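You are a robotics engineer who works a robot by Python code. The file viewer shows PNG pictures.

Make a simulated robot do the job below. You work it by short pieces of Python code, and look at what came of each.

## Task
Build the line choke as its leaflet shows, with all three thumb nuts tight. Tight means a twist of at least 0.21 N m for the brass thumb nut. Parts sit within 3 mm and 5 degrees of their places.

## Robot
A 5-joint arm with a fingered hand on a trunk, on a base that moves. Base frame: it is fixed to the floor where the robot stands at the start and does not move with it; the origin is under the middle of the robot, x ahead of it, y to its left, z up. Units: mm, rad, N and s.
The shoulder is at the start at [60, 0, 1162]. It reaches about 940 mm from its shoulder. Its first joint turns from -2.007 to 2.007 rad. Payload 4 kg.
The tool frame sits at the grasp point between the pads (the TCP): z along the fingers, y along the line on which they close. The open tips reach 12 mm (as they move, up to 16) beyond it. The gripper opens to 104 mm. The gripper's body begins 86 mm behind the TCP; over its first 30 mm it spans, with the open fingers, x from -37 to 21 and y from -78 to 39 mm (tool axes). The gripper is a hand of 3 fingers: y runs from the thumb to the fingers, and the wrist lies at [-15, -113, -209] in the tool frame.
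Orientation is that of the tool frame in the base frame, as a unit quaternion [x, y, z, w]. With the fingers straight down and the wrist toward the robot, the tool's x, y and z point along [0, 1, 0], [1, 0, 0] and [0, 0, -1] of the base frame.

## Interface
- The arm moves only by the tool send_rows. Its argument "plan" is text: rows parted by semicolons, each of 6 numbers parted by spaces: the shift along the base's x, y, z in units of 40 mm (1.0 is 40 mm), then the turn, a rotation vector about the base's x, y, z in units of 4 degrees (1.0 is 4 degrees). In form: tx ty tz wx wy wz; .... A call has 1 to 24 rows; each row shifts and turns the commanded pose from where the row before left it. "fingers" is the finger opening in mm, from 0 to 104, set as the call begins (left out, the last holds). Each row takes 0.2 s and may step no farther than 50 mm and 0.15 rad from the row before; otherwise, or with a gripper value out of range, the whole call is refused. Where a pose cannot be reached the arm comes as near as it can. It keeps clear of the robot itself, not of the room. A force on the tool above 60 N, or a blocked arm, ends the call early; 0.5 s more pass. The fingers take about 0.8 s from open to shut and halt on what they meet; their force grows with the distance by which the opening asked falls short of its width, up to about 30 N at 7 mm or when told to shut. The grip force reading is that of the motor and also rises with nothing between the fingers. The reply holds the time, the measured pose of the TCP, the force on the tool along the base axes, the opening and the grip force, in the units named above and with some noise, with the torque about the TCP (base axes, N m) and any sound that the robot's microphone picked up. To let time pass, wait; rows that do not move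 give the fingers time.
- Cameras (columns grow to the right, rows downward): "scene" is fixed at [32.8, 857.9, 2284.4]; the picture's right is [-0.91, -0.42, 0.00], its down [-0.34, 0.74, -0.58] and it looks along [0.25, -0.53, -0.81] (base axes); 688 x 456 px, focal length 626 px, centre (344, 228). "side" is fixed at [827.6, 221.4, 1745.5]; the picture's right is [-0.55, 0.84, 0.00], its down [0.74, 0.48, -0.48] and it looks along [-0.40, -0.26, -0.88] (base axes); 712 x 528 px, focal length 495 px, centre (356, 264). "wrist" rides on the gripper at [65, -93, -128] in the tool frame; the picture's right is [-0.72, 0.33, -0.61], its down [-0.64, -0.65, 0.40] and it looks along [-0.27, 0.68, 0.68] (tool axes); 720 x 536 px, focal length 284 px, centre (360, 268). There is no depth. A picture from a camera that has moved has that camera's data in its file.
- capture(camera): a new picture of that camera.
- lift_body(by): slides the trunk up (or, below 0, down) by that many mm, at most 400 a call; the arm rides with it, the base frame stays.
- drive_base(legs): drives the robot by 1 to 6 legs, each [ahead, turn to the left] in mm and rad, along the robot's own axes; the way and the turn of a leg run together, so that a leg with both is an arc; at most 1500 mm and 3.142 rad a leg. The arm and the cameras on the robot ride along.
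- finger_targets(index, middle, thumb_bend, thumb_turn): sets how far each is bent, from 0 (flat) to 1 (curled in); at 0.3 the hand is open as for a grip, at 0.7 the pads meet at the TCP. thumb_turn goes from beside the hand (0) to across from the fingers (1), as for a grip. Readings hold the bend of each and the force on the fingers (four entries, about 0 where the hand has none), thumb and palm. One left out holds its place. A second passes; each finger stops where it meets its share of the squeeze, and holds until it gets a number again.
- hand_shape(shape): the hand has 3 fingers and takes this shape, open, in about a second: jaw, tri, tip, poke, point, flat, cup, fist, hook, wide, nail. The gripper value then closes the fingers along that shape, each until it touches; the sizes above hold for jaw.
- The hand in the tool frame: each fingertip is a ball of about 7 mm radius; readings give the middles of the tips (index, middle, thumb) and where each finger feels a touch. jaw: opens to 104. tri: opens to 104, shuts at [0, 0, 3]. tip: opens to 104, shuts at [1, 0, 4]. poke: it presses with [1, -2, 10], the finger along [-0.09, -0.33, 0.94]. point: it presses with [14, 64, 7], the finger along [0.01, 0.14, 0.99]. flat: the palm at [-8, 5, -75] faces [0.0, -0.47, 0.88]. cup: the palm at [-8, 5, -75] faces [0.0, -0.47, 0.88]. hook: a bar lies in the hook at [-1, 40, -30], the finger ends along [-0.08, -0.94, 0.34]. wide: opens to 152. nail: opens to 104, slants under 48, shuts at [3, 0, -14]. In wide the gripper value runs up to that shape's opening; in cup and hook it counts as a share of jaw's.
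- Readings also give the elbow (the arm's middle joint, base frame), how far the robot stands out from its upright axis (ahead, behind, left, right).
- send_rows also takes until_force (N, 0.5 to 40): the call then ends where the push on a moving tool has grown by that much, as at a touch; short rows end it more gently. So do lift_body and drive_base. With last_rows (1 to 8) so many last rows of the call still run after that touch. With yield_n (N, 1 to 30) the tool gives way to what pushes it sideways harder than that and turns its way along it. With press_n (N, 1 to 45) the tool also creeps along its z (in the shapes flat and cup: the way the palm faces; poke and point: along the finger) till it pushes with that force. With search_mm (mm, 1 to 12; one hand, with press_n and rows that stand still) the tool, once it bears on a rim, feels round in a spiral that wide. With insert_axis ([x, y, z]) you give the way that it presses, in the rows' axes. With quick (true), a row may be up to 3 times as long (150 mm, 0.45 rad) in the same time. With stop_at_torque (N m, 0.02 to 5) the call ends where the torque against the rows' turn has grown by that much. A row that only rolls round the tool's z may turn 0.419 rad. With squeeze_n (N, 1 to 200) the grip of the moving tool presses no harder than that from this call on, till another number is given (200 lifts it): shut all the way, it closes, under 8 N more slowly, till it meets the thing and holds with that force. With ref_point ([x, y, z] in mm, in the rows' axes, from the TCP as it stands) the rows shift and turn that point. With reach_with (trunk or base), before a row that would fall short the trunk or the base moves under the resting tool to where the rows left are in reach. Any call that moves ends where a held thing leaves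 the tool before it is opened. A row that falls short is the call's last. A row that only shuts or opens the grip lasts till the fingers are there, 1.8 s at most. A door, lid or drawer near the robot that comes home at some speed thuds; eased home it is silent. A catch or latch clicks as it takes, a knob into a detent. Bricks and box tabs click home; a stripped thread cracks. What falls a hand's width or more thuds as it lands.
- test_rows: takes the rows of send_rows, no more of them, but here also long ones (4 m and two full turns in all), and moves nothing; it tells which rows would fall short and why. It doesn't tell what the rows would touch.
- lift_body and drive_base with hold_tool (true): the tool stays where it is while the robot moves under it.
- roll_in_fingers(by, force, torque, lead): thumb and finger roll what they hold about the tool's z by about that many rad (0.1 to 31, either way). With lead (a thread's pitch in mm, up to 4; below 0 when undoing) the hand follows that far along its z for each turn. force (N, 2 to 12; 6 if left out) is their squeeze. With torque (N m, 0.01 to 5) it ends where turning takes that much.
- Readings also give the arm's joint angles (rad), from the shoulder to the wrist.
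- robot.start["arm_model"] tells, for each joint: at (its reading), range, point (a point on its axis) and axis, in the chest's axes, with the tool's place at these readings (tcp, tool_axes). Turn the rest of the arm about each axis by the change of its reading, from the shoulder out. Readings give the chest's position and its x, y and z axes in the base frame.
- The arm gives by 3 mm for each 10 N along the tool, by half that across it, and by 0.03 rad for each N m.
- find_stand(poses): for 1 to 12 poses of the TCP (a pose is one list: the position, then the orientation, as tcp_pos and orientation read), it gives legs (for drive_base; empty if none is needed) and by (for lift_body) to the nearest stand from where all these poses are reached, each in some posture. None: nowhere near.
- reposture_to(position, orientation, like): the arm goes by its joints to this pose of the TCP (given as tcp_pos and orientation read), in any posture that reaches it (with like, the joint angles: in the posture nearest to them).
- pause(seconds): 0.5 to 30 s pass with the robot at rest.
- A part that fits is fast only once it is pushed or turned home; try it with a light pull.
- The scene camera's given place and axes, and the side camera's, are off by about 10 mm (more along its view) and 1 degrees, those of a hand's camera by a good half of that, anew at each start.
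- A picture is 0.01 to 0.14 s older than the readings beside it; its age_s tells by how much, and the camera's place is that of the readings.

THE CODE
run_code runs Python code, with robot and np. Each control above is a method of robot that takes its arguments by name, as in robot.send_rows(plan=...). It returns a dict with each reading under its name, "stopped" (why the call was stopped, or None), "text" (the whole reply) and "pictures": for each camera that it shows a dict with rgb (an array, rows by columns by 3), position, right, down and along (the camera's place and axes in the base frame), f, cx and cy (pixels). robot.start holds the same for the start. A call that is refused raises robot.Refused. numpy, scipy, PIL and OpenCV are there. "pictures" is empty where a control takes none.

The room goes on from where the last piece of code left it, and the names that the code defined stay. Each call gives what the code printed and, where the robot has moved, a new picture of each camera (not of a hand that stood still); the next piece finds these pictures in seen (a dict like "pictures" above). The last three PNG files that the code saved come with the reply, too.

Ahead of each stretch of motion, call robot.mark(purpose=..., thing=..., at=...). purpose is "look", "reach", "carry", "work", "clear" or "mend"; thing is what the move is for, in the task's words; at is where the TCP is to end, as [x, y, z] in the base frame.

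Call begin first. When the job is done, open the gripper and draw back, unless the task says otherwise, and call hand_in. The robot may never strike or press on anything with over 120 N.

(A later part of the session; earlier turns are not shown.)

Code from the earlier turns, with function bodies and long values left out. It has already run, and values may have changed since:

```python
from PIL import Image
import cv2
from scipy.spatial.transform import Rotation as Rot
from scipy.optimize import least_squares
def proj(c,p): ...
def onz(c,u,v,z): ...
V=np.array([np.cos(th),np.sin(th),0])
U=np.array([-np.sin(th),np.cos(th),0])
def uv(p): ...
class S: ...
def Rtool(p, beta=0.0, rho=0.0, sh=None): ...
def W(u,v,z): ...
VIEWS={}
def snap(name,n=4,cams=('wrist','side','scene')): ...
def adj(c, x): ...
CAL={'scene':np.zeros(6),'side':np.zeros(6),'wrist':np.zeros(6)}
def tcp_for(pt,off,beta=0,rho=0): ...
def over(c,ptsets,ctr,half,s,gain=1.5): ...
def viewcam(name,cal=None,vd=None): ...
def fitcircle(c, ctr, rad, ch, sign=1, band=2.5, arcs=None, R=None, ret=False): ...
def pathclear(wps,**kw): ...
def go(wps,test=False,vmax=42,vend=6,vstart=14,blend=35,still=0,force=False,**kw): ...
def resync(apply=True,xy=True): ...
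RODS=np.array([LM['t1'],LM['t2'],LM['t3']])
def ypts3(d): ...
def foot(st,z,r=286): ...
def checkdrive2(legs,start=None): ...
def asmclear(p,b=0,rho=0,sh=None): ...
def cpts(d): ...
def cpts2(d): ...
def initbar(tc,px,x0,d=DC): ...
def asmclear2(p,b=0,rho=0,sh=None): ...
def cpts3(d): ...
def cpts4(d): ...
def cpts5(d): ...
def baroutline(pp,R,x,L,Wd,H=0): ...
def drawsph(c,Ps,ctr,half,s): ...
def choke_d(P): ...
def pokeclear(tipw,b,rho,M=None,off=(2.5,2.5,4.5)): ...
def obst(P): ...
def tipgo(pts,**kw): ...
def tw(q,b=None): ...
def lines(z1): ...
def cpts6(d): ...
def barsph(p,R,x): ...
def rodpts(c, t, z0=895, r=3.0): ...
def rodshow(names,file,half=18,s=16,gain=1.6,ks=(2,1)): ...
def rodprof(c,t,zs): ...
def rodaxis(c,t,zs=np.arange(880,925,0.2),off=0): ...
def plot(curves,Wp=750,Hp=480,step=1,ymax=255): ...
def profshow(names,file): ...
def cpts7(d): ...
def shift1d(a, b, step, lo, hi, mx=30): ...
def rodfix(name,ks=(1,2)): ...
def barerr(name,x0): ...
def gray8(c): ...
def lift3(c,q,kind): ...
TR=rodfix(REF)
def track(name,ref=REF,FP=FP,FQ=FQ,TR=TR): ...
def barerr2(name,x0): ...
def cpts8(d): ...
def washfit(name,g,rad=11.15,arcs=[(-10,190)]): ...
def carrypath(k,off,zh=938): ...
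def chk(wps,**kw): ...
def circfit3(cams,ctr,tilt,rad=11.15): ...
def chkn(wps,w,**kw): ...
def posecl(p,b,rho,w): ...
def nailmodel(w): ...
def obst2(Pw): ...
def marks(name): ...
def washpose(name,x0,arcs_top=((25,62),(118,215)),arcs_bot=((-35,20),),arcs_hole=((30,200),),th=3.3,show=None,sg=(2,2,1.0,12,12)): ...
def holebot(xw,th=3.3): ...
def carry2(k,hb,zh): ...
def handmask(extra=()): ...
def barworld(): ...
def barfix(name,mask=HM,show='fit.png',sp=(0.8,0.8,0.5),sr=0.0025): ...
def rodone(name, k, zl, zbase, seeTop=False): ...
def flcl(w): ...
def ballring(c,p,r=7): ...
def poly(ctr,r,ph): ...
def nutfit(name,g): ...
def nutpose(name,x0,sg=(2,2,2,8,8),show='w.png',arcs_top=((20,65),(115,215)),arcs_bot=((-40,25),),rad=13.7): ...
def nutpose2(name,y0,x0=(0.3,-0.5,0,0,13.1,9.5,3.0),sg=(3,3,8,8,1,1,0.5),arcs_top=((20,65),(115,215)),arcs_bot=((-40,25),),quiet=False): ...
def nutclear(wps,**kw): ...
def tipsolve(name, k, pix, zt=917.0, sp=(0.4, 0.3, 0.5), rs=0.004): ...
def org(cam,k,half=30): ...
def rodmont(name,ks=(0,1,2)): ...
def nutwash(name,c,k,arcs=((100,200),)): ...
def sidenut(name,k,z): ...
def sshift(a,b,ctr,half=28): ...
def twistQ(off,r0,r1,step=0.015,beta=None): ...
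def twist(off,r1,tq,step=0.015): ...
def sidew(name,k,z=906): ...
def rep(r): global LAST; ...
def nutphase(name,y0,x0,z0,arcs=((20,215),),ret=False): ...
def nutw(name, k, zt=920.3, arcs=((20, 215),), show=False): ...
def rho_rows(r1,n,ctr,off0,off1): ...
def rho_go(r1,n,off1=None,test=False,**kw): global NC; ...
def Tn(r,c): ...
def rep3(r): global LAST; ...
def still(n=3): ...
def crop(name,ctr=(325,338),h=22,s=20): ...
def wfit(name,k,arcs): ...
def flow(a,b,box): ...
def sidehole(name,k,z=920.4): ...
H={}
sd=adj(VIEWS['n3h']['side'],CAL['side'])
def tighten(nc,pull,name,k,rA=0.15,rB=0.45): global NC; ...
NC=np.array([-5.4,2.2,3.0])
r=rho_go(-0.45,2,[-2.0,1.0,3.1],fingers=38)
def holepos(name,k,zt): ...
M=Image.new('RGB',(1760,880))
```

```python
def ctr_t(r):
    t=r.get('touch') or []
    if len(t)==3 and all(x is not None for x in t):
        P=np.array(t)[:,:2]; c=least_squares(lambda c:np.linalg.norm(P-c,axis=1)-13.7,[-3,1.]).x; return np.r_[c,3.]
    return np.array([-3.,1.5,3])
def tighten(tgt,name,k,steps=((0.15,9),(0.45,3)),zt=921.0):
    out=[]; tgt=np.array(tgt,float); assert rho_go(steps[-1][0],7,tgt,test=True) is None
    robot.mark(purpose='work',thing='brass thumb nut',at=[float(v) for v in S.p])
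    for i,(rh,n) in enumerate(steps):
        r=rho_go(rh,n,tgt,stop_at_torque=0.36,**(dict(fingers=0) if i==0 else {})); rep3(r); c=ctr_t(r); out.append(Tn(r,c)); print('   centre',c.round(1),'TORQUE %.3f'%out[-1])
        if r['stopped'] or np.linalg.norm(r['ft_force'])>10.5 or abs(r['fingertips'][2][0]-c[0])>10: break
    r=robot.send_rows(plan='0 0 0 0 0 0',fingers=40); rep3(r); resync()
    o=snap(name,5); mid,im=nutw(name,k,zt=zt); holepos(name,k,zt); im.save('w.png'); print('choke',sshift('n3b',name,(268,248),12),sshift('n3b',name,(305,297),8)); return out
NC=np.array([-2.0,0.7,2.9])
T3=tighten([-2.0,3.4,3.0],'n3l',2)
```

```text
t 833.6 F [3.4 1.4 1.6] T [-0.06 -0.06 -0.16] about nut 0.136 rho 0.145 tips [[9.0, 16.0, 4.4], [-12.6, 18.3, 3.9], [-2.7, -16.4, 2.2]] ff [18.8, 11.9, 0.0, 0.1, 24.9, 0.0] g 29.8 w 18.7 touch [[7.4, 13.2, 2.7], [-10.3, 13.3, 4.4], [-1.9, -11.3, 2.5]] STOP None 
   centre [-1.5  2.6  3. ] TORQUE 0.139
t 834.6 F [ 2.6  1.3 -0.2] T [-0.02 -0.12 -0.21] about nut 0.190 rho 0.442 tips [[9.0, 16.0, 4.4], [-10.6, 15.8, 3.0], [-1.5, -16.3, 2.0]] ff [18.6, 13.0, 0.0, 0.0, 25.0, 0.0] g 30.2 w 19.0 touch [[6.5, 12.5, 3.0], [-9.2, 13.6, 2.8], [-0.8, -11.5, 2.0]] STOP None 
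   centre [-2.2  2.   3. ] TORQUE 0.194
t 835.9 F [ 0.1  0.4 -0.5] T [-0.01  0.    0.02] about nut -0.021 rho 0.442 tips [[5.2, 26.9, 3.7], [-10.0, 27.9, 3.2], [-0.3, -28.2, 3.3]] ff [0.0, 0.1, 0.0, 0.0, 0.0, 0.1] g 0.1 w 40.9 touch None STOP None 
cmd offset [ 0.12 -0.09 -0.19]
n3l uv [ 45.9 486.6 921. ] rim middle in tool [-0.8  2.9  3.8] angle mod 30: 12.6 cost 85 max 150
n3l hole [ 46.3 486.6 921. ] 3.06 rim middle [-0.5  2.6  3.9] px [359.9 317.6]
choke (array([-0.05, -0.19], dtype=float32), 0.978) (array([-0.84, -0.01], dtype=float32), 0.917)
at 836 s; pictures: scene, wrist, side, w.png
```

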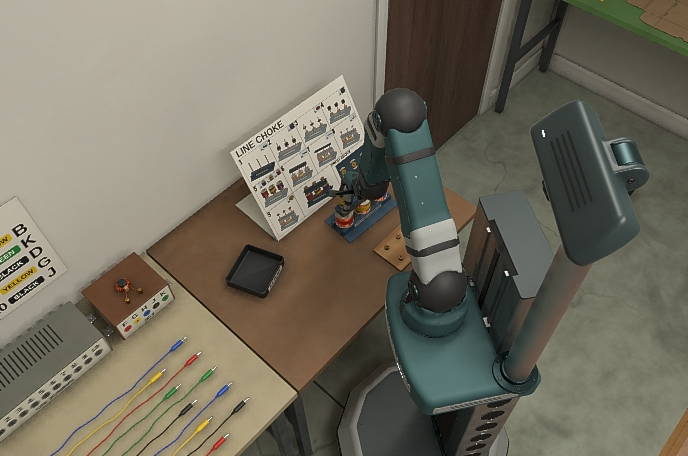

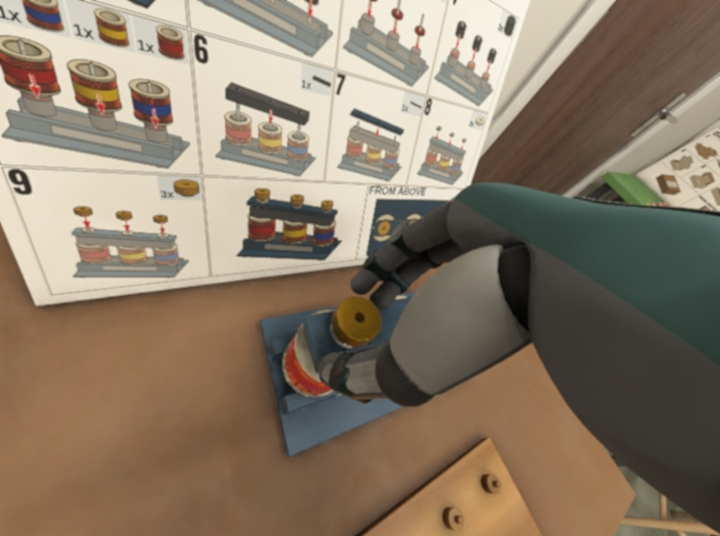

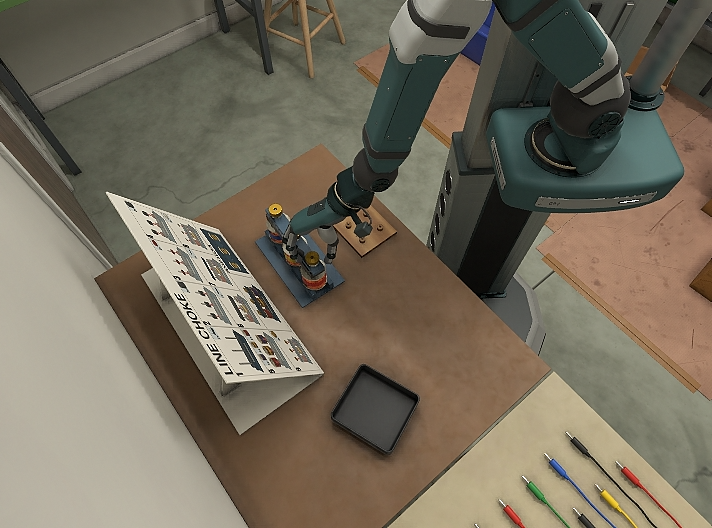

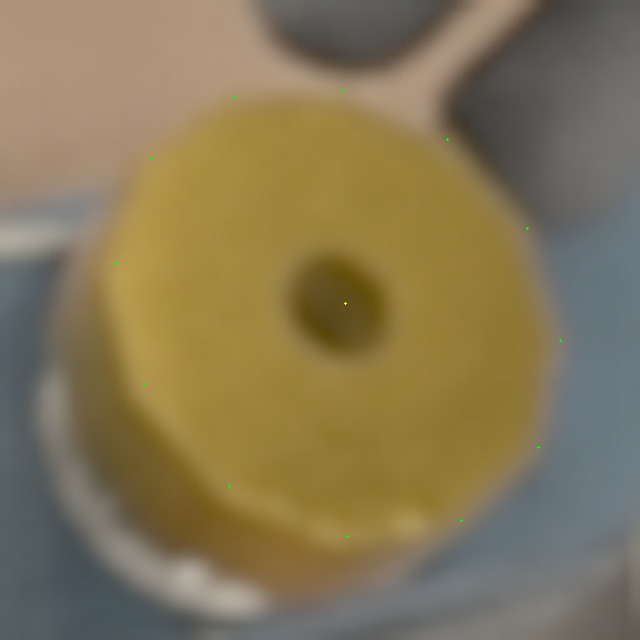

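```python
def seq_rows(seq):
    # seq: list of (rho, nut offset in tool); the nut's place stays
    ctr=S.p+S.R@NC; p,R=S.p.copy(),S.R.copy(); rows=[];poses=[]
    for rh,off in seq:
        q=tcp_for(ctr,off,0,rh); R2=Rtool(q,0,rh); w=Rot.from_matrix(R2@R.T).as_rotvec(); rows.append(' '.join('%.4f'%x for x in np.r_[(q-p)/40,np.degrees(w)/4])); p,R=q.copy(),R2; poses.append((p,R,0.,rh))
    return rows,poses,ctr
def snap_twist(tgt,name,k,tq=0.27,fast=(-0.07,0.18,0.43),zt=921.0,nslow=8):
    global NC
    tgt=np.array(tgt,float); r0=S.rho
    seq=[(r0+(-0.30-r0)*i/nslow,NC+(tgt-NC)*i/nslow) for i in range(1,nslow+1)]+[(x,tgt) for x in fast]+[(fast[-1]+0.02,tgt)]
    assert rho_go(0.46,7,tgt,test=True) is None
    rows,poses,ctr=seq_rows(seq)
    robot.mark(purpose='work',thing='brass thumb nut',at=[float(v) for v in poses[-1][0]])
    r=robot.send_rows(plan='; '.join(rows),fingers=0,quick=True,stop_at_torque=tq); r1=r
    r2=robot.send_rows(plan='0 0 0 0 0 0',fingers=40)
    NC=tgt; ps=poses[-1]
    if r['stopped']:
        rh=r2['joint angles'][6]+0.007; p=tcp_for(ctr,NC,0,rh); ps=(p,Rtool(p,0,rh),0.,rh)
    S.p,S.R,S.beta,S.rho=ps[0].copy(),ps[1],ps[2],ps[3]
    rep3(r1); c=ctr_t(r1); print('   centre',c.round(1),'TORQUE %.3f'%Tn(r1,c),[l for l in r1['text'].split('\n') if 'sound' in l or 'heard' in l]); rep3(r2); resync()
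    o=snap(name,5); mid,im=nutw(name,k,zt=zt); m=holepos(name,k,zt); im.save('w.png'); print('choke',sshift('n3b',name,(268,248),12),sshift('n3b',name,(305,297),8)); return r1,m
robot.mark(purpose='work',thing='brass thumb nut',at=[float(v) for v in S.p])
r=rho_go(-0.45,7,[-2.6,1.2,2.8]); rep3(r)
o=snap('n3m',4); m=holepos('n3m',2,921.0)
if -2.9<m[0]<-0.3:
    r1,m=snap_twist([-2.9,3.4,2.8],'n3n',2)
```

```text
t 837.8 F [-0.1  0.2 -0.1] T [-0.   -0.02 -0.01] about nut 0.009 rho -0.457 tips [[5.2, 26.9, 3.7], [-10.0, 27.9, 3.2], [-0.2, -27.9, 3.0]] ff [0.0, 0.1, 0.0, 0.0, 0.0, 0.0] g 0.1 w 40.3 touch None STOP None 
n3m hole [ 46.5 486.8 921. ] 2.7 rim middle [-1.3  1.3  3. ] px [364.3 322.4]
t 841.3 F [3.4 9.8 1.2] T [-0.01 -0.02 -0.04] about nut 0.008 rho 0.45 tips [[5.7, 3.8, 0.7], [-9.8, 8.3, 1.9], [13.7, 9.0, -4.9]] ff [0.0, 7.2, 0.1, 0.0, 0.0, 0.0] g 30.3 w 6.5 touch [None, [-9.2, 5.2, 1.4], None] STOP stopped in row 12: the held thing left the tool; the commanded pose is now the measured one 
   centre [-3.   1.5  3. ] TORQUE 0.015 []
t 843.4 F [-0.  -0.3 -1. ] T [-0.01  0.01  0.01] about nut -0.008 rho 0.449 tips [[6.7, 26.3, 4.7], [-11.0, 26.9, 3.7], [0.2, -28.0, 3.2]] ff [0.0, 0.1, 0.1, 0.0, 0.2, 0.1] g 0.1 w 39.7 touch None STOP None 
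cmd offset [ 2.31 -1.55 -0.7 ]
n3n uv [ 49.8 481.5 921. ] rim middle in tool [-6.2 -7.4  2.7] angle mod 30: 5.2 cost 86 max 100
n3n hole [ 49.5 479.3 921. ] 2.94 rim middle [-7.9 -8.7  2.3] px [364.8 340.8]
choke (array([0.51, 0.04], dtype=float32), 0.973) (array([ 4.74, -0.4 ], dtype=float32), 0.873)
at 843 s; pictures: scene, wrist, side, w.png
```

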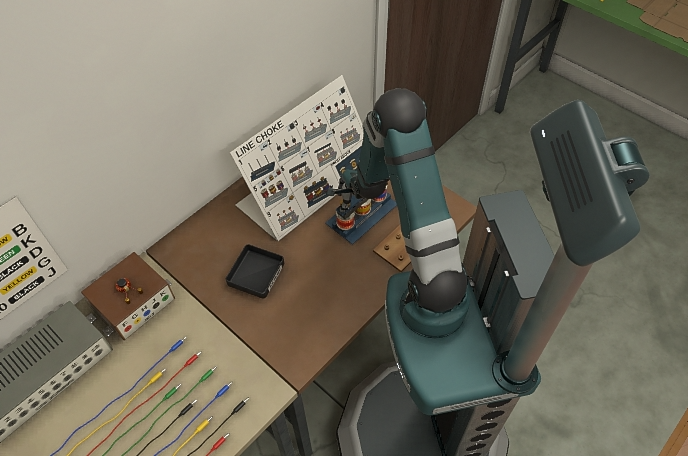

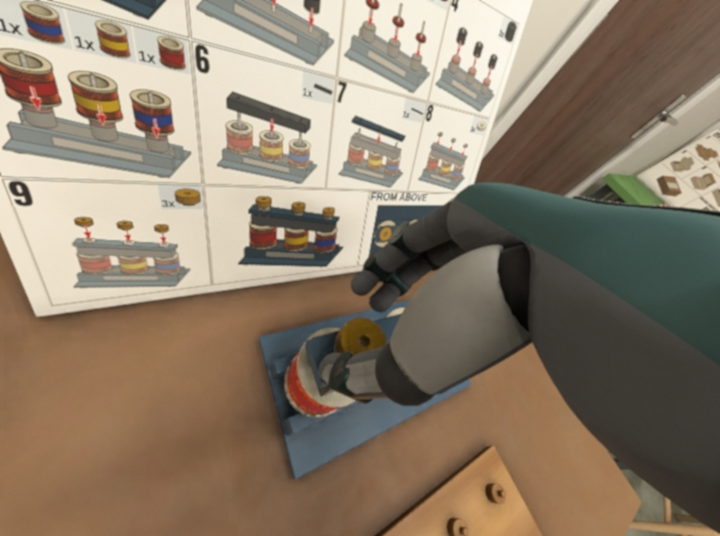

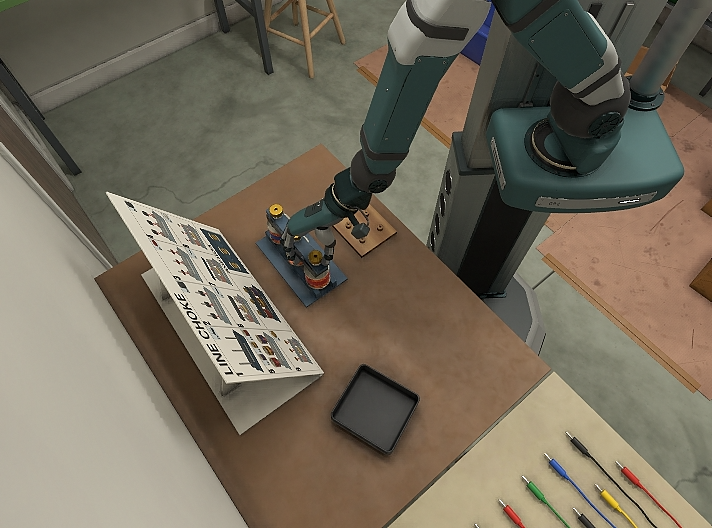

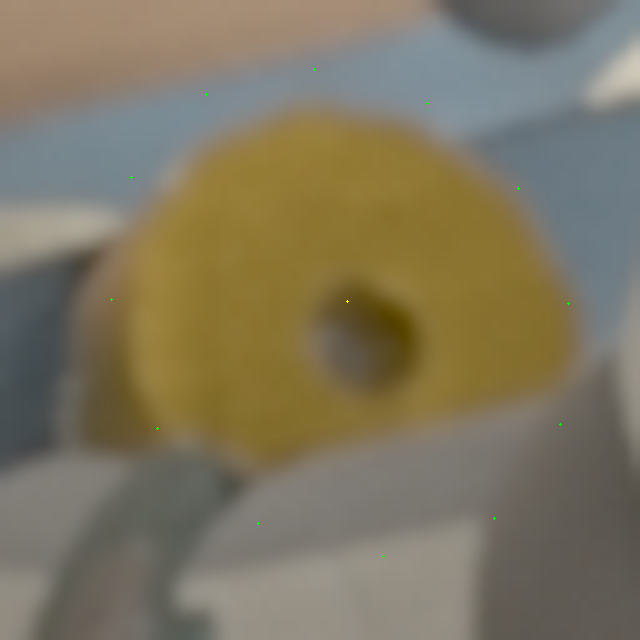

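```python
TRp=TR.copy()
for k,d in enumerate([(1.0,-0.3),(1.5,-3.8),(2.0,-7.3)]): TR[k]=TRp[k]+d[0]*U+d[1]*V
print([sidehole('n3n',k)[0].round(2) for k in (0,2)])
sd=adj(o['side'],CAL['side']) if False else adj(VIEWS['n3n']['side'],CAL['side']); sb=adj(VIEWS['n3l']['side'],CAL['side'])
M=Image.new('RGB',(1800,900)); M.paste(over(sb,[],np.r_[TRp[1][:2],870],64,7,1.3),(0,0)); M.paste(over(sd,[np.array([np.r_[TR[k][:2],920.4] for k in range(3)])],np.r_[TRp[1][:2],870],64,7,1.3),(900,0)); M.save('a.png')
m=holepos('n3n',2,921.0); mid,im=nutw('n3n',2,zt=921.0); im.save('w.png')
```

```text
[array([-92.53, 477.01, 920.4 ]), array([ 48.56, 480.49, 920.4 ])]
n3n hole [ 49.5 479.2 921. ] 3.03 rim middle [-8.  -8.7  2.2] px [364.8 341. ]
n3n uv [ 49.5 479.3 921. ] rim middle in tool [-7.9 -8.6  2.2] angle mod 30: 26.7 cost 32 max 68
at 843 s; pictures: a.png, w.png
```

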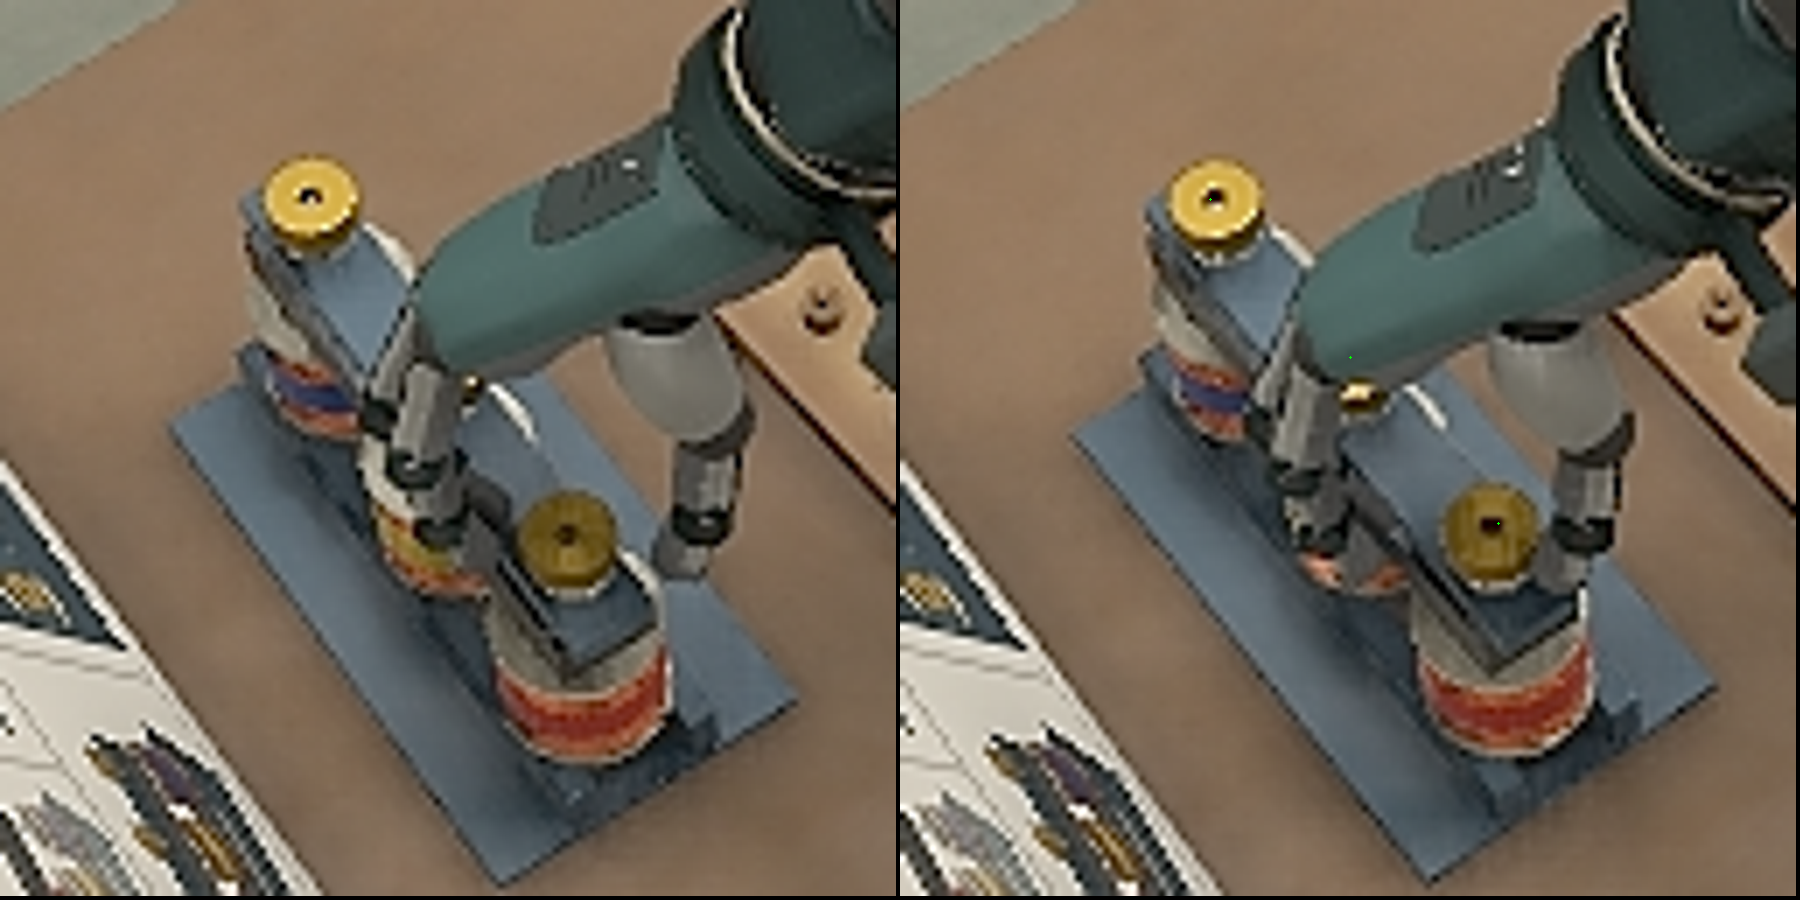

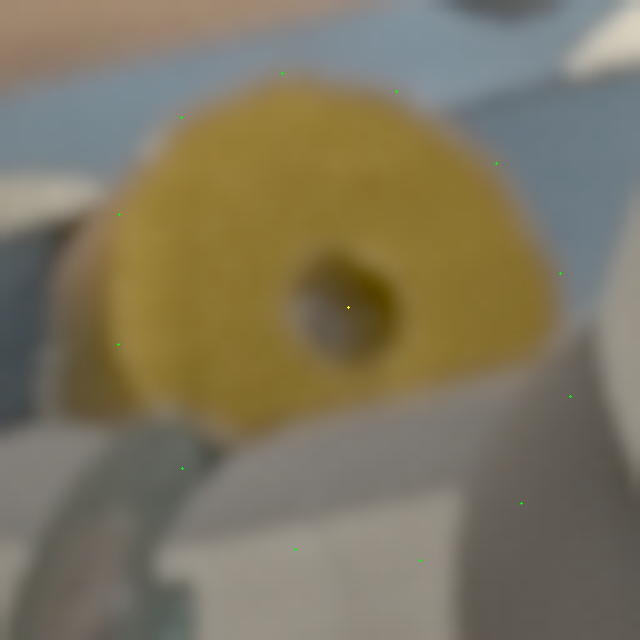

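```python
for k,d in enumerate([(0.5,-1.2),(0.9,-4.2),(1.5,-7.2)]): TR[k]=TRp[k]+d[0]*U+d[1]*V
RODS[:,:2]=TR[:,:2]
S.rho=0.457; S.R=Rtool(S.p,0,S.rho); cam,pp,Rr=viewcam('n3n'); print(pp,S.p)
NC=S.R.T@(W(49.3,479.4,916.0)-S.p); print(NC)
robot.mark(purpose='mend',thing='brass thumb nut',at=[float(v) for v in np.r_[TR[2][:2],919]])
r=rho_go(-0.45,8,[-2.0,0.8,2.9]); rep3(r)
o=snap('n3o',5); m=holepos('n3o',2,921.0); mid,im=nutw('n3o',2,zt=921.0); im.save('w.png')
```

```text
[ 481.06 -106.89  920.16] [ 479.86 -105.88  919.61]
[-7.3  -6.96  2.09]
t 845.9 F [ 0.1  0.7 -0.2] T [ 0.02 -0.01 -0.02] about nut 0.008 rho -0.461 tips [[6.7, 26.3, 4.7], [-11.0, 26.9, 3.7], [0.2, -28.0, 3.2]] ff [0.0, 0.0, 0.0, 0.0, 0.1, 0.0] g 0.2 w 39.7 touch None STOP None 
n3o hole [ 49.  479.5 921. ] 2.62 rim middle [-3.   2.1  3.4] px [366.5 323.2]
n3o uv [ 48.4 480.3 921. ] rim middle in tool [-3.5  2.9  3.5] angle mod 30: 21.6 cost 101 max 129
at 846 s; pictures: scene, wrist, side, w.png
```

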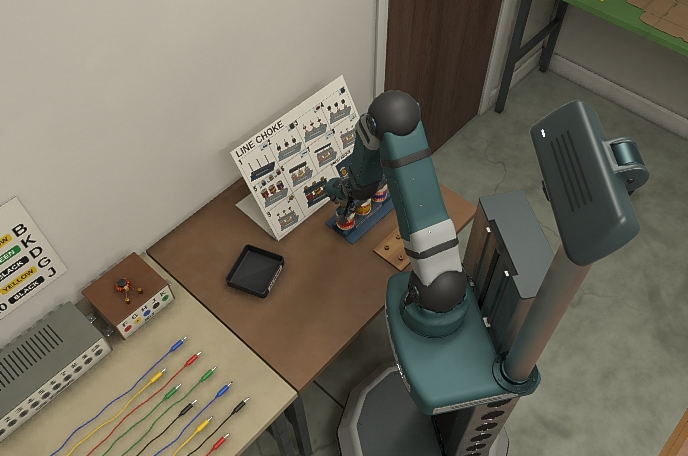

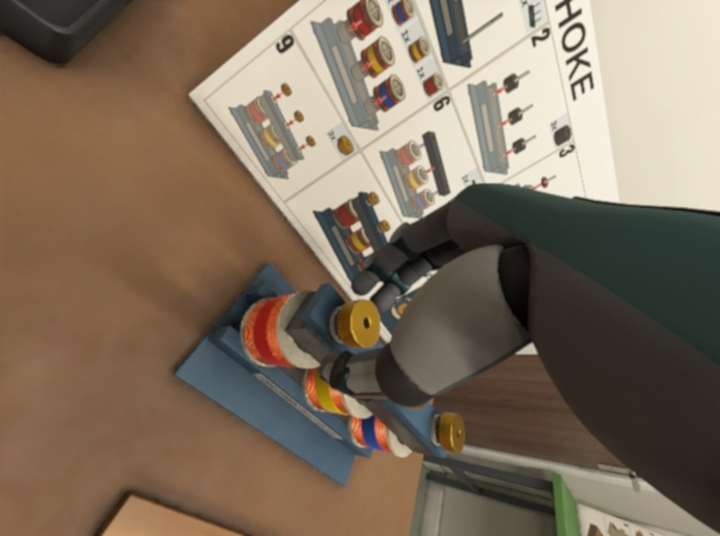

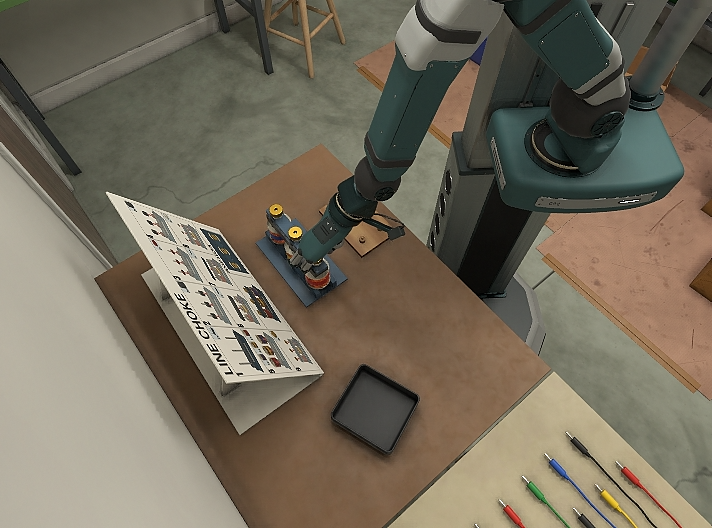

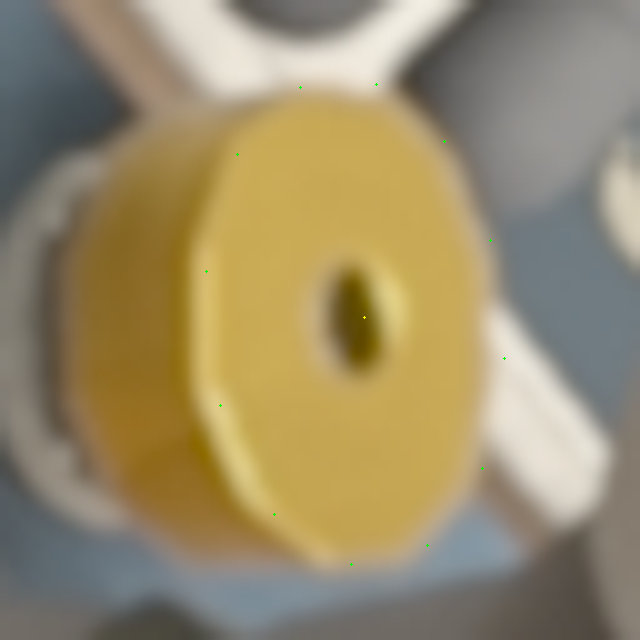

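```python
NC=np.array([-2.5,1.9,3.2])
r=rho_go(-0.45,1,[-1.0,0.8,3.0],fingers=30,squeeze_n=12)
r=robot.send_rows(plan='0 0 0 0 0 0',fingers=10); rep3(r); print(ctr_t(r).round(1))
o=snap('n3p',3); m=holepos('n3p',2,921.0)
```

```text
t 847.7 F [ 1.3 -0.6 -0.5] T [-0.05  0.03  0.03] about nut -0.020 rho -0.463 tips [[5.4, 19.8, 3.7], [-10.6, 19.4, 2.5], [0.0, -16.8, 1.7]] ff [6.7, 1.7, 0.1, 0.0, 8.0, 0.0] g 11.9 w 24.5 touch [[3.5, 14.8, 5.5], [-7.9, 14.1, 3.7], [0.0, -12.0, 1.7]] STOP None 
[-1.4  1.9  3. ]
n3p hole [ 47.7 480.  921. ] 2.64 rim middle [-1.7  1.8  2.8] px [365.4 322. ]
at 848 s; pictures: scene, wrist, side
```

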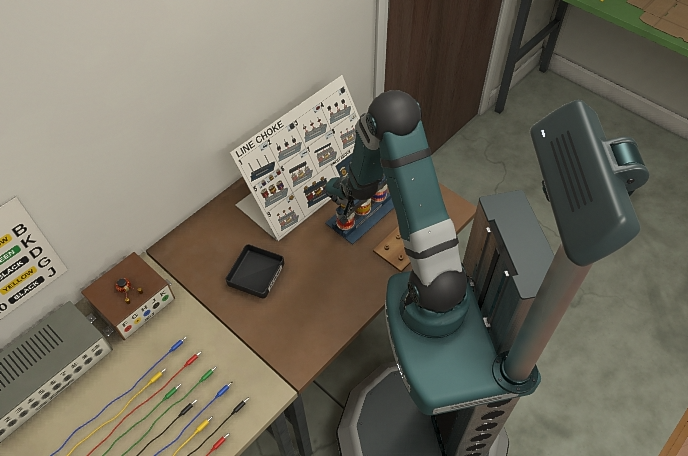

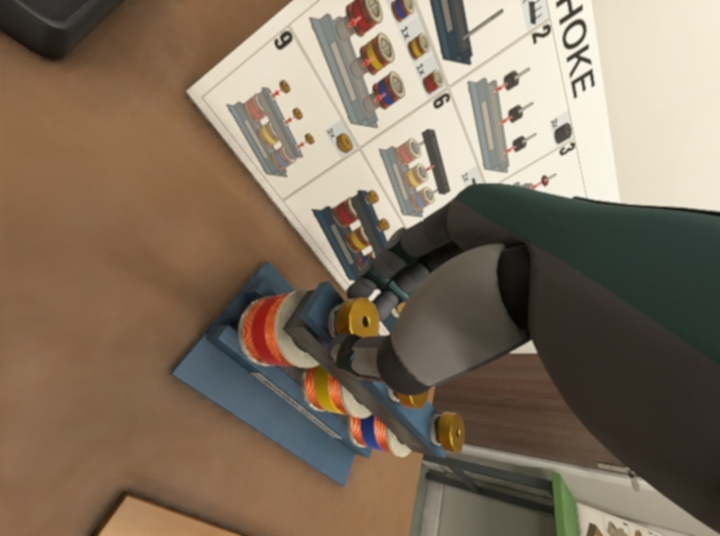

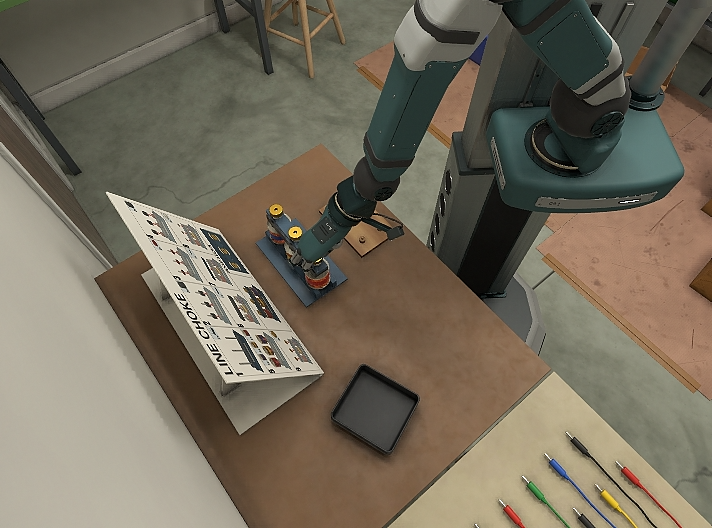

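```python
def snap_twist(tgt,name,k,tq=0.28,rhos=(-0.37,-0.29,-0.21,0.01,0.23,0.45,0.46,0.47),zt=921.0):
    global NC
    tgt=np.array(tgt,float)
    seq=[(x,NC+(tgt-NC)*min(1,(i+1)/3)) for i,x in enumerate(rhos)]
    assert rho_go(rhos[-1],8,tgt,test=True) is None
    rows,poses,ctr=seq_rows(seq)
    robot.mark(purpose='work',thing='brass thumb nut',at=[float(v) for v in poses[-1][0]])
    r=robot.send_rows(plan='; '.join(rows),squeeze_n=200,quick=True,stop_at_torque=tq); r1=r
    r2=robot.send_rows(plan='0 0 0 0 0 0',fingers=40)
    NC=tgt; ps=poses[-1]
    if r['stopped']:
        rh=r2['joint angles'][6]+0.007; p=tcp_for(ctr,NC,0,rh); ps=(p,Rtool(p,0,rh),0.,rh)
    S.p,S.R,S.beta,S.rho=ps[0].copy(),ps[1],ps[2],ps[3]
    rep3(r1); c=ctr_t(r1); print('   centre',c.round(1),'TORQUE %.3f'%Tn(r1,c),[l for l in r1['text'].split('\n') if 'sound' in l or 'heard' in l]); rep3(r2); resync()
    o=snap(name,5); mid,im=nutw(name,k,zt=zt); m=holepos(name,k,zt); im.save('w.png'); print('choke',sshift('n3o',name,(268,248),12),sshift('n3o',name,(325,292),10)); return r1,m
r1,m=snap_twist([-0.8,1.4,2.9],'n3q',2); print(r1['text'])
```

```text
t 849.6 F [ 5.7 -3.3 -0. ] T [-0.   -0.06 -0.2 ] about nut 0.193 rho 0.255 tips [[6.5, 11.4, 1.5], [-12.5, 21.2, 4.1], [-4.9, -14.1, 2.9]] ff [21.8, 15.0, 0.1, 0.0, 26.6, 0.0] g 29.8 w 18.0 touch [[5.7, 10.7, 1.7], [-10.6, 16.8, 3.4], [-4.4, -10.5, 2.6]] STOP stopped in row 6: the torque grew by the amount asked; the commanded pose is now the measured one 
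   centre [-6.1  3.5  3. ] TORQUE 0.198 []
t 852.0 F [-0.4 -0.6  1.3] T [-0.03 -0.    0.04] about nut -0.040 rho 0.26 tips [[6.1, 27.0, 4.0], [-11.2, 27.3, 4.2], [0.2, -27.8, 2.5]] ff [0.0, 0.1, 0.0, 0.1, 0.0, 0.0] g 0.1 w 41.0 touch None STOP None 
cmd offset [ 3.04  4.58 -0.43]
n3q uv [ 48.7 480.1 921. ] rim middle in tool [-5.7  3.4  0.9] angle mod 30: 3.1 cost 43 max 100
n3q hole [ 48.8 479.9 921. ] 2.91 rim middle [-5.8  3.2  0.9] px [371.1 320.9]
choke (array([0.17, 0.02], dtype=float32), 0.991) (array([-0.17, -0.15], dtype=float32), 0.929)
time_s: 849.6
tcp_pos: [474.2, -96.7, 918.1]
orientation: [0.952, 0.297, 0.074, -0.022]
ft_force: [2.8, 5.9, 0.9]
ft_torque: [-0.06, 0.03, 0.2]
width: 18.0
gripper_force: 29.8
shape: jaw
bend: [0.69, 0.6, 0.63, 1.0]
finger forces: [21.8, 15.0, 0.1, 0.0, 26.6, 0.0]
fingertips: [[6.5, 11.4, 1.5], [-12.5, 21.2, 4.1], [-4.9, -14.1, 2.9]]
touch: [[5.7, 10.7, 1.7], [-10.6, 16.8, 3.4], [-4.4, -10.5, 2.6]]
joint angles: [1.395, 0.604, 0.0, 2.313, 0.0, -0.436, 0.255]
elbow: [286.9, 48.7, 1457.0]
joints allow a turn about the tool's z of: [0.0, 0.0]
trunk travel left (down, up): [-714.0, 276.0]
robot x, y, heading: [77.2, 170.1, 0.626]
stands out: [286.0, 286.0, 326.0, 507.0]
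chest position: [77.4, 169.8, 1202.7]
chest axes: [[0.808, 0.5892, -0.0009], [-0.5892, 0.808, -0.0004], [0.0005, 0.0008, 1.0]]
stops so far: 1
stopped in row 6: the torque grew by the amount asked; the commanded pose is now the measured one
at 852 s; pictures: scene, wrist, side, w.png
```

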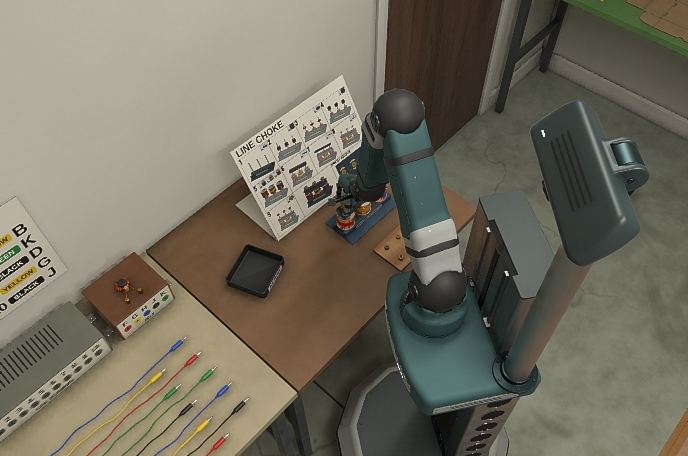

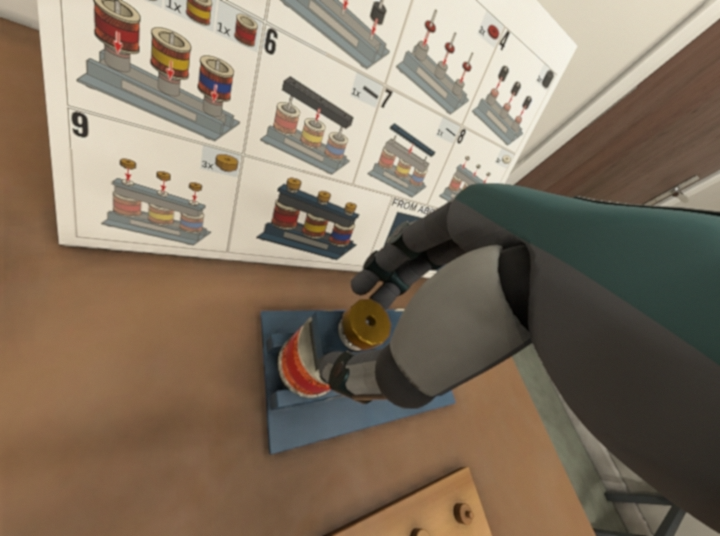

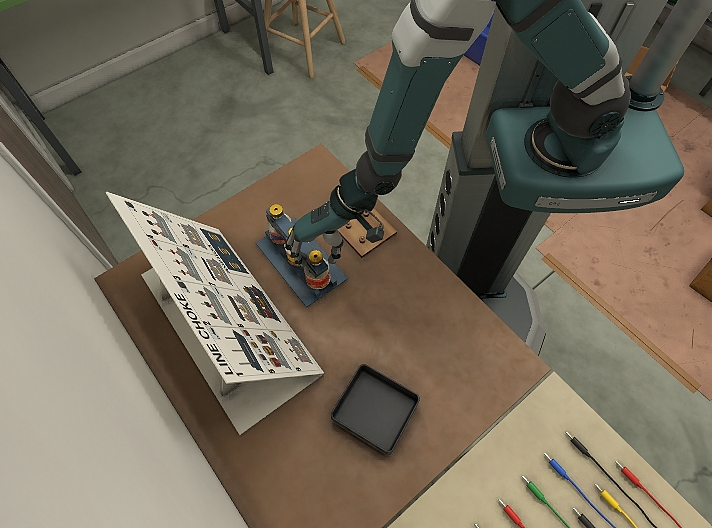

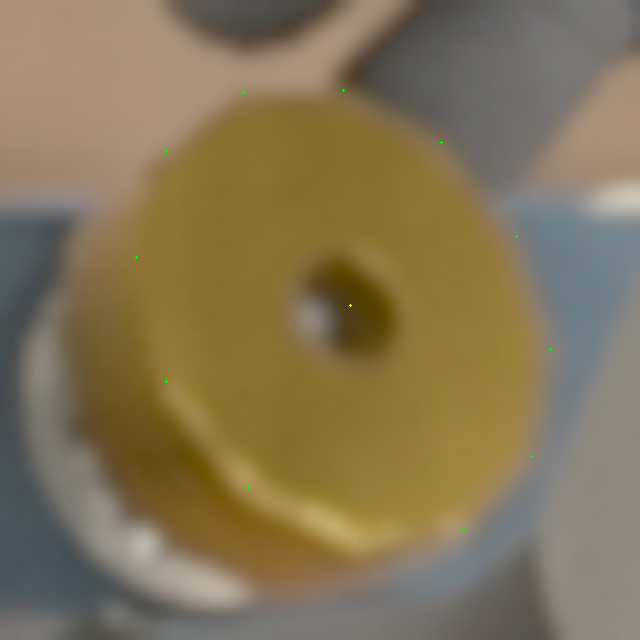

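```python
S.rho=0.267; S.R=Rtool(S.p,0,S.rho); print(uv(TR).round(1) if TR.ndim==1 else [uv(t).round(1) for t in TR], viewcam('n3q')[1],S.p)
def hop(k,dw,nc=(-1.3,1.0,3.0),lift=21):
    global NC
    NC=np.array(nc,float); ctr=np.r_[TR[k][:2],916.0]+dw; pt=tcp_for(ctr,NC,0,-0.45); s0=S.p.copy()
    wps=[(s0[0],s0[1],s0[2]+lift,0,S.rho-0.1),(pt[0],pt[1],pt[2]+lift,0,-0.42),(*pt,0,-0.45)]; pathclear(wps,blend=7)
    robot.mark(purpose='reach',thing='brass thumb nut',at=[float(v) for v in pt])
    r=go(wps,vmax=22,vstart=8,vend=4,blend=7,fingers=42,squeeze_n=12); rep3(r); return r
dw=W(48.9,479.6,0)-np.r_[TR[2][:2],0]; print(uv(dw))
r=hop(1,dw)
o=snap('n2g',5); m=holepos('n2g',1,921.0); mid,im=nutw('n2g',1,zt=921.0); im.save('w.png')
```

```text
[array([-93.1, 477.8, 915.7]), array([-22.4, 478.3, 915.7]), array([ 48.4, 478.6, 915.7])] [474.12 -96.92 917.99] [474.38 -97.1  918.38]
[0.47 1.03 0.  ]
min ((110.7, 'fing-leaf'), [-20.0, 479.0, 919.0], 389) D 350 389
t 855.3 tcp [447.0, -166.1, 918.8] cmd [ 449.  -167.5  918.6] F [1.0, 0.0, -0.4] T [0.0, 0.03, -0.01] w 42.0 g 0.1 [0.0, 0.0, 0.0, 0.0, 0.0, 0.0]
   > stops so far: 1
t 855.3 F [0.6 0.9 0.2] T [ 0.03 -0.01  0.  ] about nut -0.012 rho -0.452 tips [[6.4, 27.6, 4.3], [-10.9, 28.9, 3.8], [0.2, -27.8, 2.5]] ff [0.0, 0.0, 0.0, 0.0, 0.0, 0.0] g 0.1 w 42.0 touch None STOP None 
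n2g hole [-22.8 479.2 921. ] 2.76 rim middle [-2.3  2.8  3.1] px [366.3 321.4]
n2g uv [-23.2 479.8 921. ] rim middle in tool [-2.6  3.4  3.2] angle mod 30: 28.7 cost 92 max 112
at 855 s; pictures: scene, wrist, side, w.png
```

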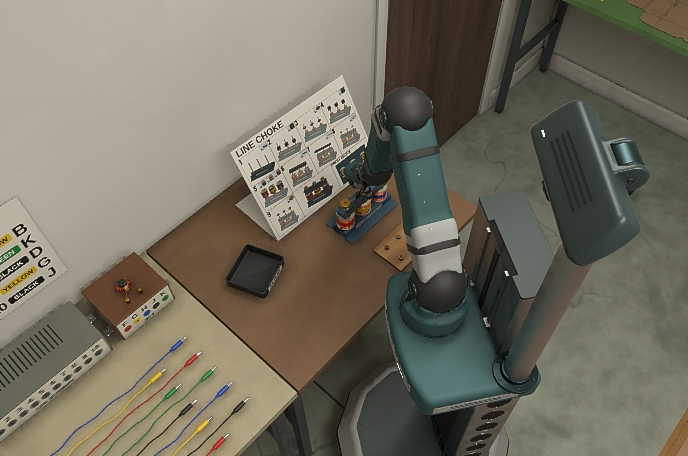

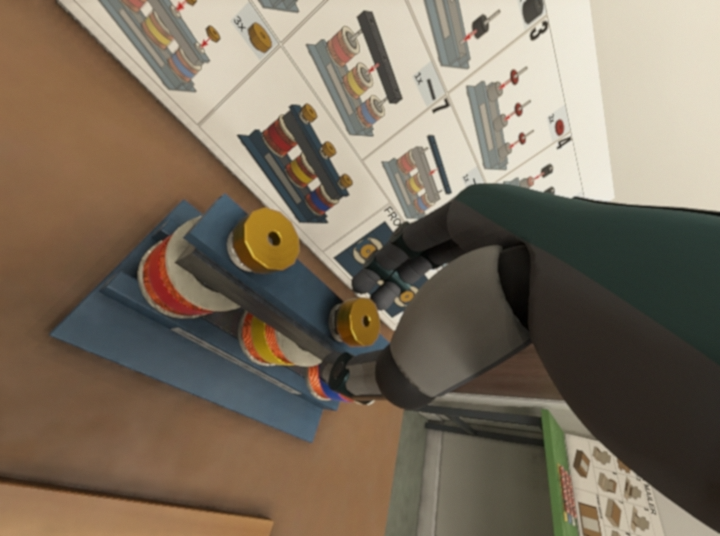

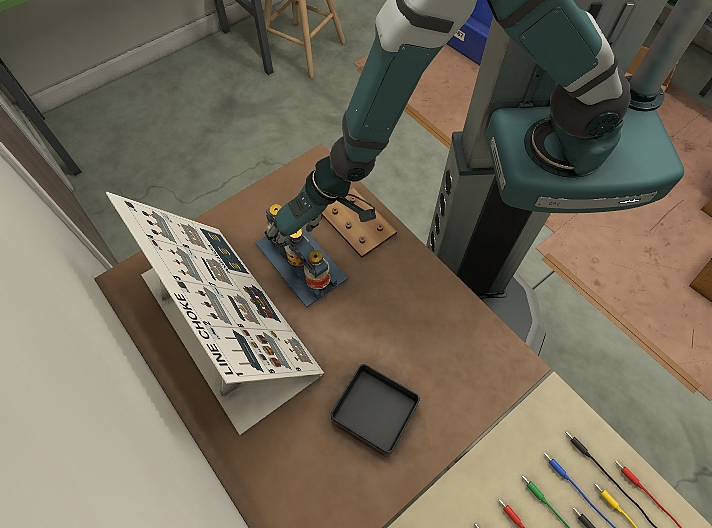

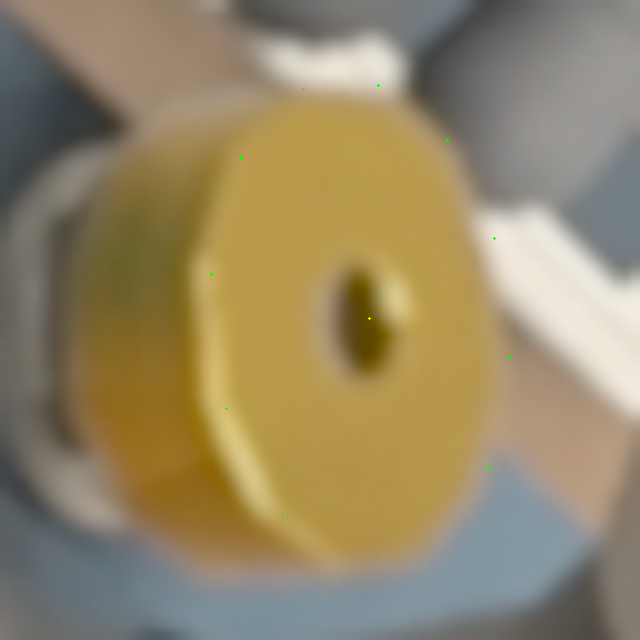

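```python
NC=np.array([-2.2,2.6,3.1])
robot.mark(purpose='work',thing='brass thumb nut',at=[float(v) for v in S.p])
def lightgrip(nc):
    global NC
    rows,poses,ctr=seq_rows([(S.rho,np.array(nc,float))]); r=robot.send_rows(plan=rows[0]+'; 0 0 0 0 0 0',fingers=10,squeeze_n=12); S.p,S.R=poses[-1][0].copy(),poses[-1][1]; NC=np.array(nc,float); rep3(r); c=ctr_t(r); print('centre',c.round(1)); return r,c
r,c=lightgrip([-0.9,1.2,3.0])
o=snap('n2h',3); m=holepos('n2h',1,921.0); cx=0.5*(c[0]+m[0])
if -2.1<cx<0.3:
    r1,m=snap_twist([NC[0]+0.6*(-0.9-cx),1.6,2.9],'n2i',1)
```

```text
t 856.2 F [0.  1.1 1. ] T [-0.05  0.   -0.02] about nut 0.029 rho -0.452 tips [[6.2, 18.8, 3.8], [-11.5, 16.2, 3.4], [-0.2, -19.7, 3.0]] ff [4.2, 1.2, 0.1, 0.1, 4.6, 0.0] g 8.3 w 21.2 touch [[4.8, 13.0, 4.6], [-7.8, 10.7, 2.6], [1.4, -14.4, 2.1]] STOP None 
centre [ 0.6 -0.3  3. ]
n2h hole [-21.6 478.8 921. ] 2.7 rim middle [-0.1 -0.5  2.3] px [362.6 323.2]
t 858.3 F [15.4  8.5  3.9] T [ 0.01  0.02 -0.04] about nut 0.010 rho 0.464 tips [[5.0, 4.9, 1.4], [-11.5, 8.0, 3.5], [11.0, 3.9, -4.7]] ff [15.3, 3.4, 0.0, 0.1, 16.1, 0.0] g 10.3 w 8.2 touch [[5.7, 4.7, 3.0], [-9.7, 6.3, 3.7], [7.6, 1.1, 2.3]] STOP None 
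   centre [-3.7 -5.9  3. ] TORQUE 0.112 []
t 861.8 F [-0.3 -1.5  0.2] T [ 0.03 -0.03  0.02] about nut -0.008 rho 0.473 tips [[5.7, 26.5, 3.8], [-10.7, 27.2, 3.2], [0.4, -28.7, 3.4]] ff [0.0, 0.1, 0.1, 0.1, 1.6, 0.1] g 0.0 w 40.1 touch [None, None, [-1.0, -21.4, 2.0]] STOP None 
cmd offset [-0.18 -0.15 -0.3 ]
n2i uv [-20.6 476.9 921. ] rim middle in tool [-6.6 -9.2  4.5] angle mod 30: 13.4 cost 46 max 96
n2i hole [-20.4 476.6 921. ] 3.08 rim middle [-6.7 -9.6  4.5] px [360.  341.8]
choke (array([0.63, 0.53], dtype=float32), 0.944) (array([ 0.07, -0.06], dtype=float32), 0.932)
at 862 s; pictures: scene, wrist, side, w.png
```

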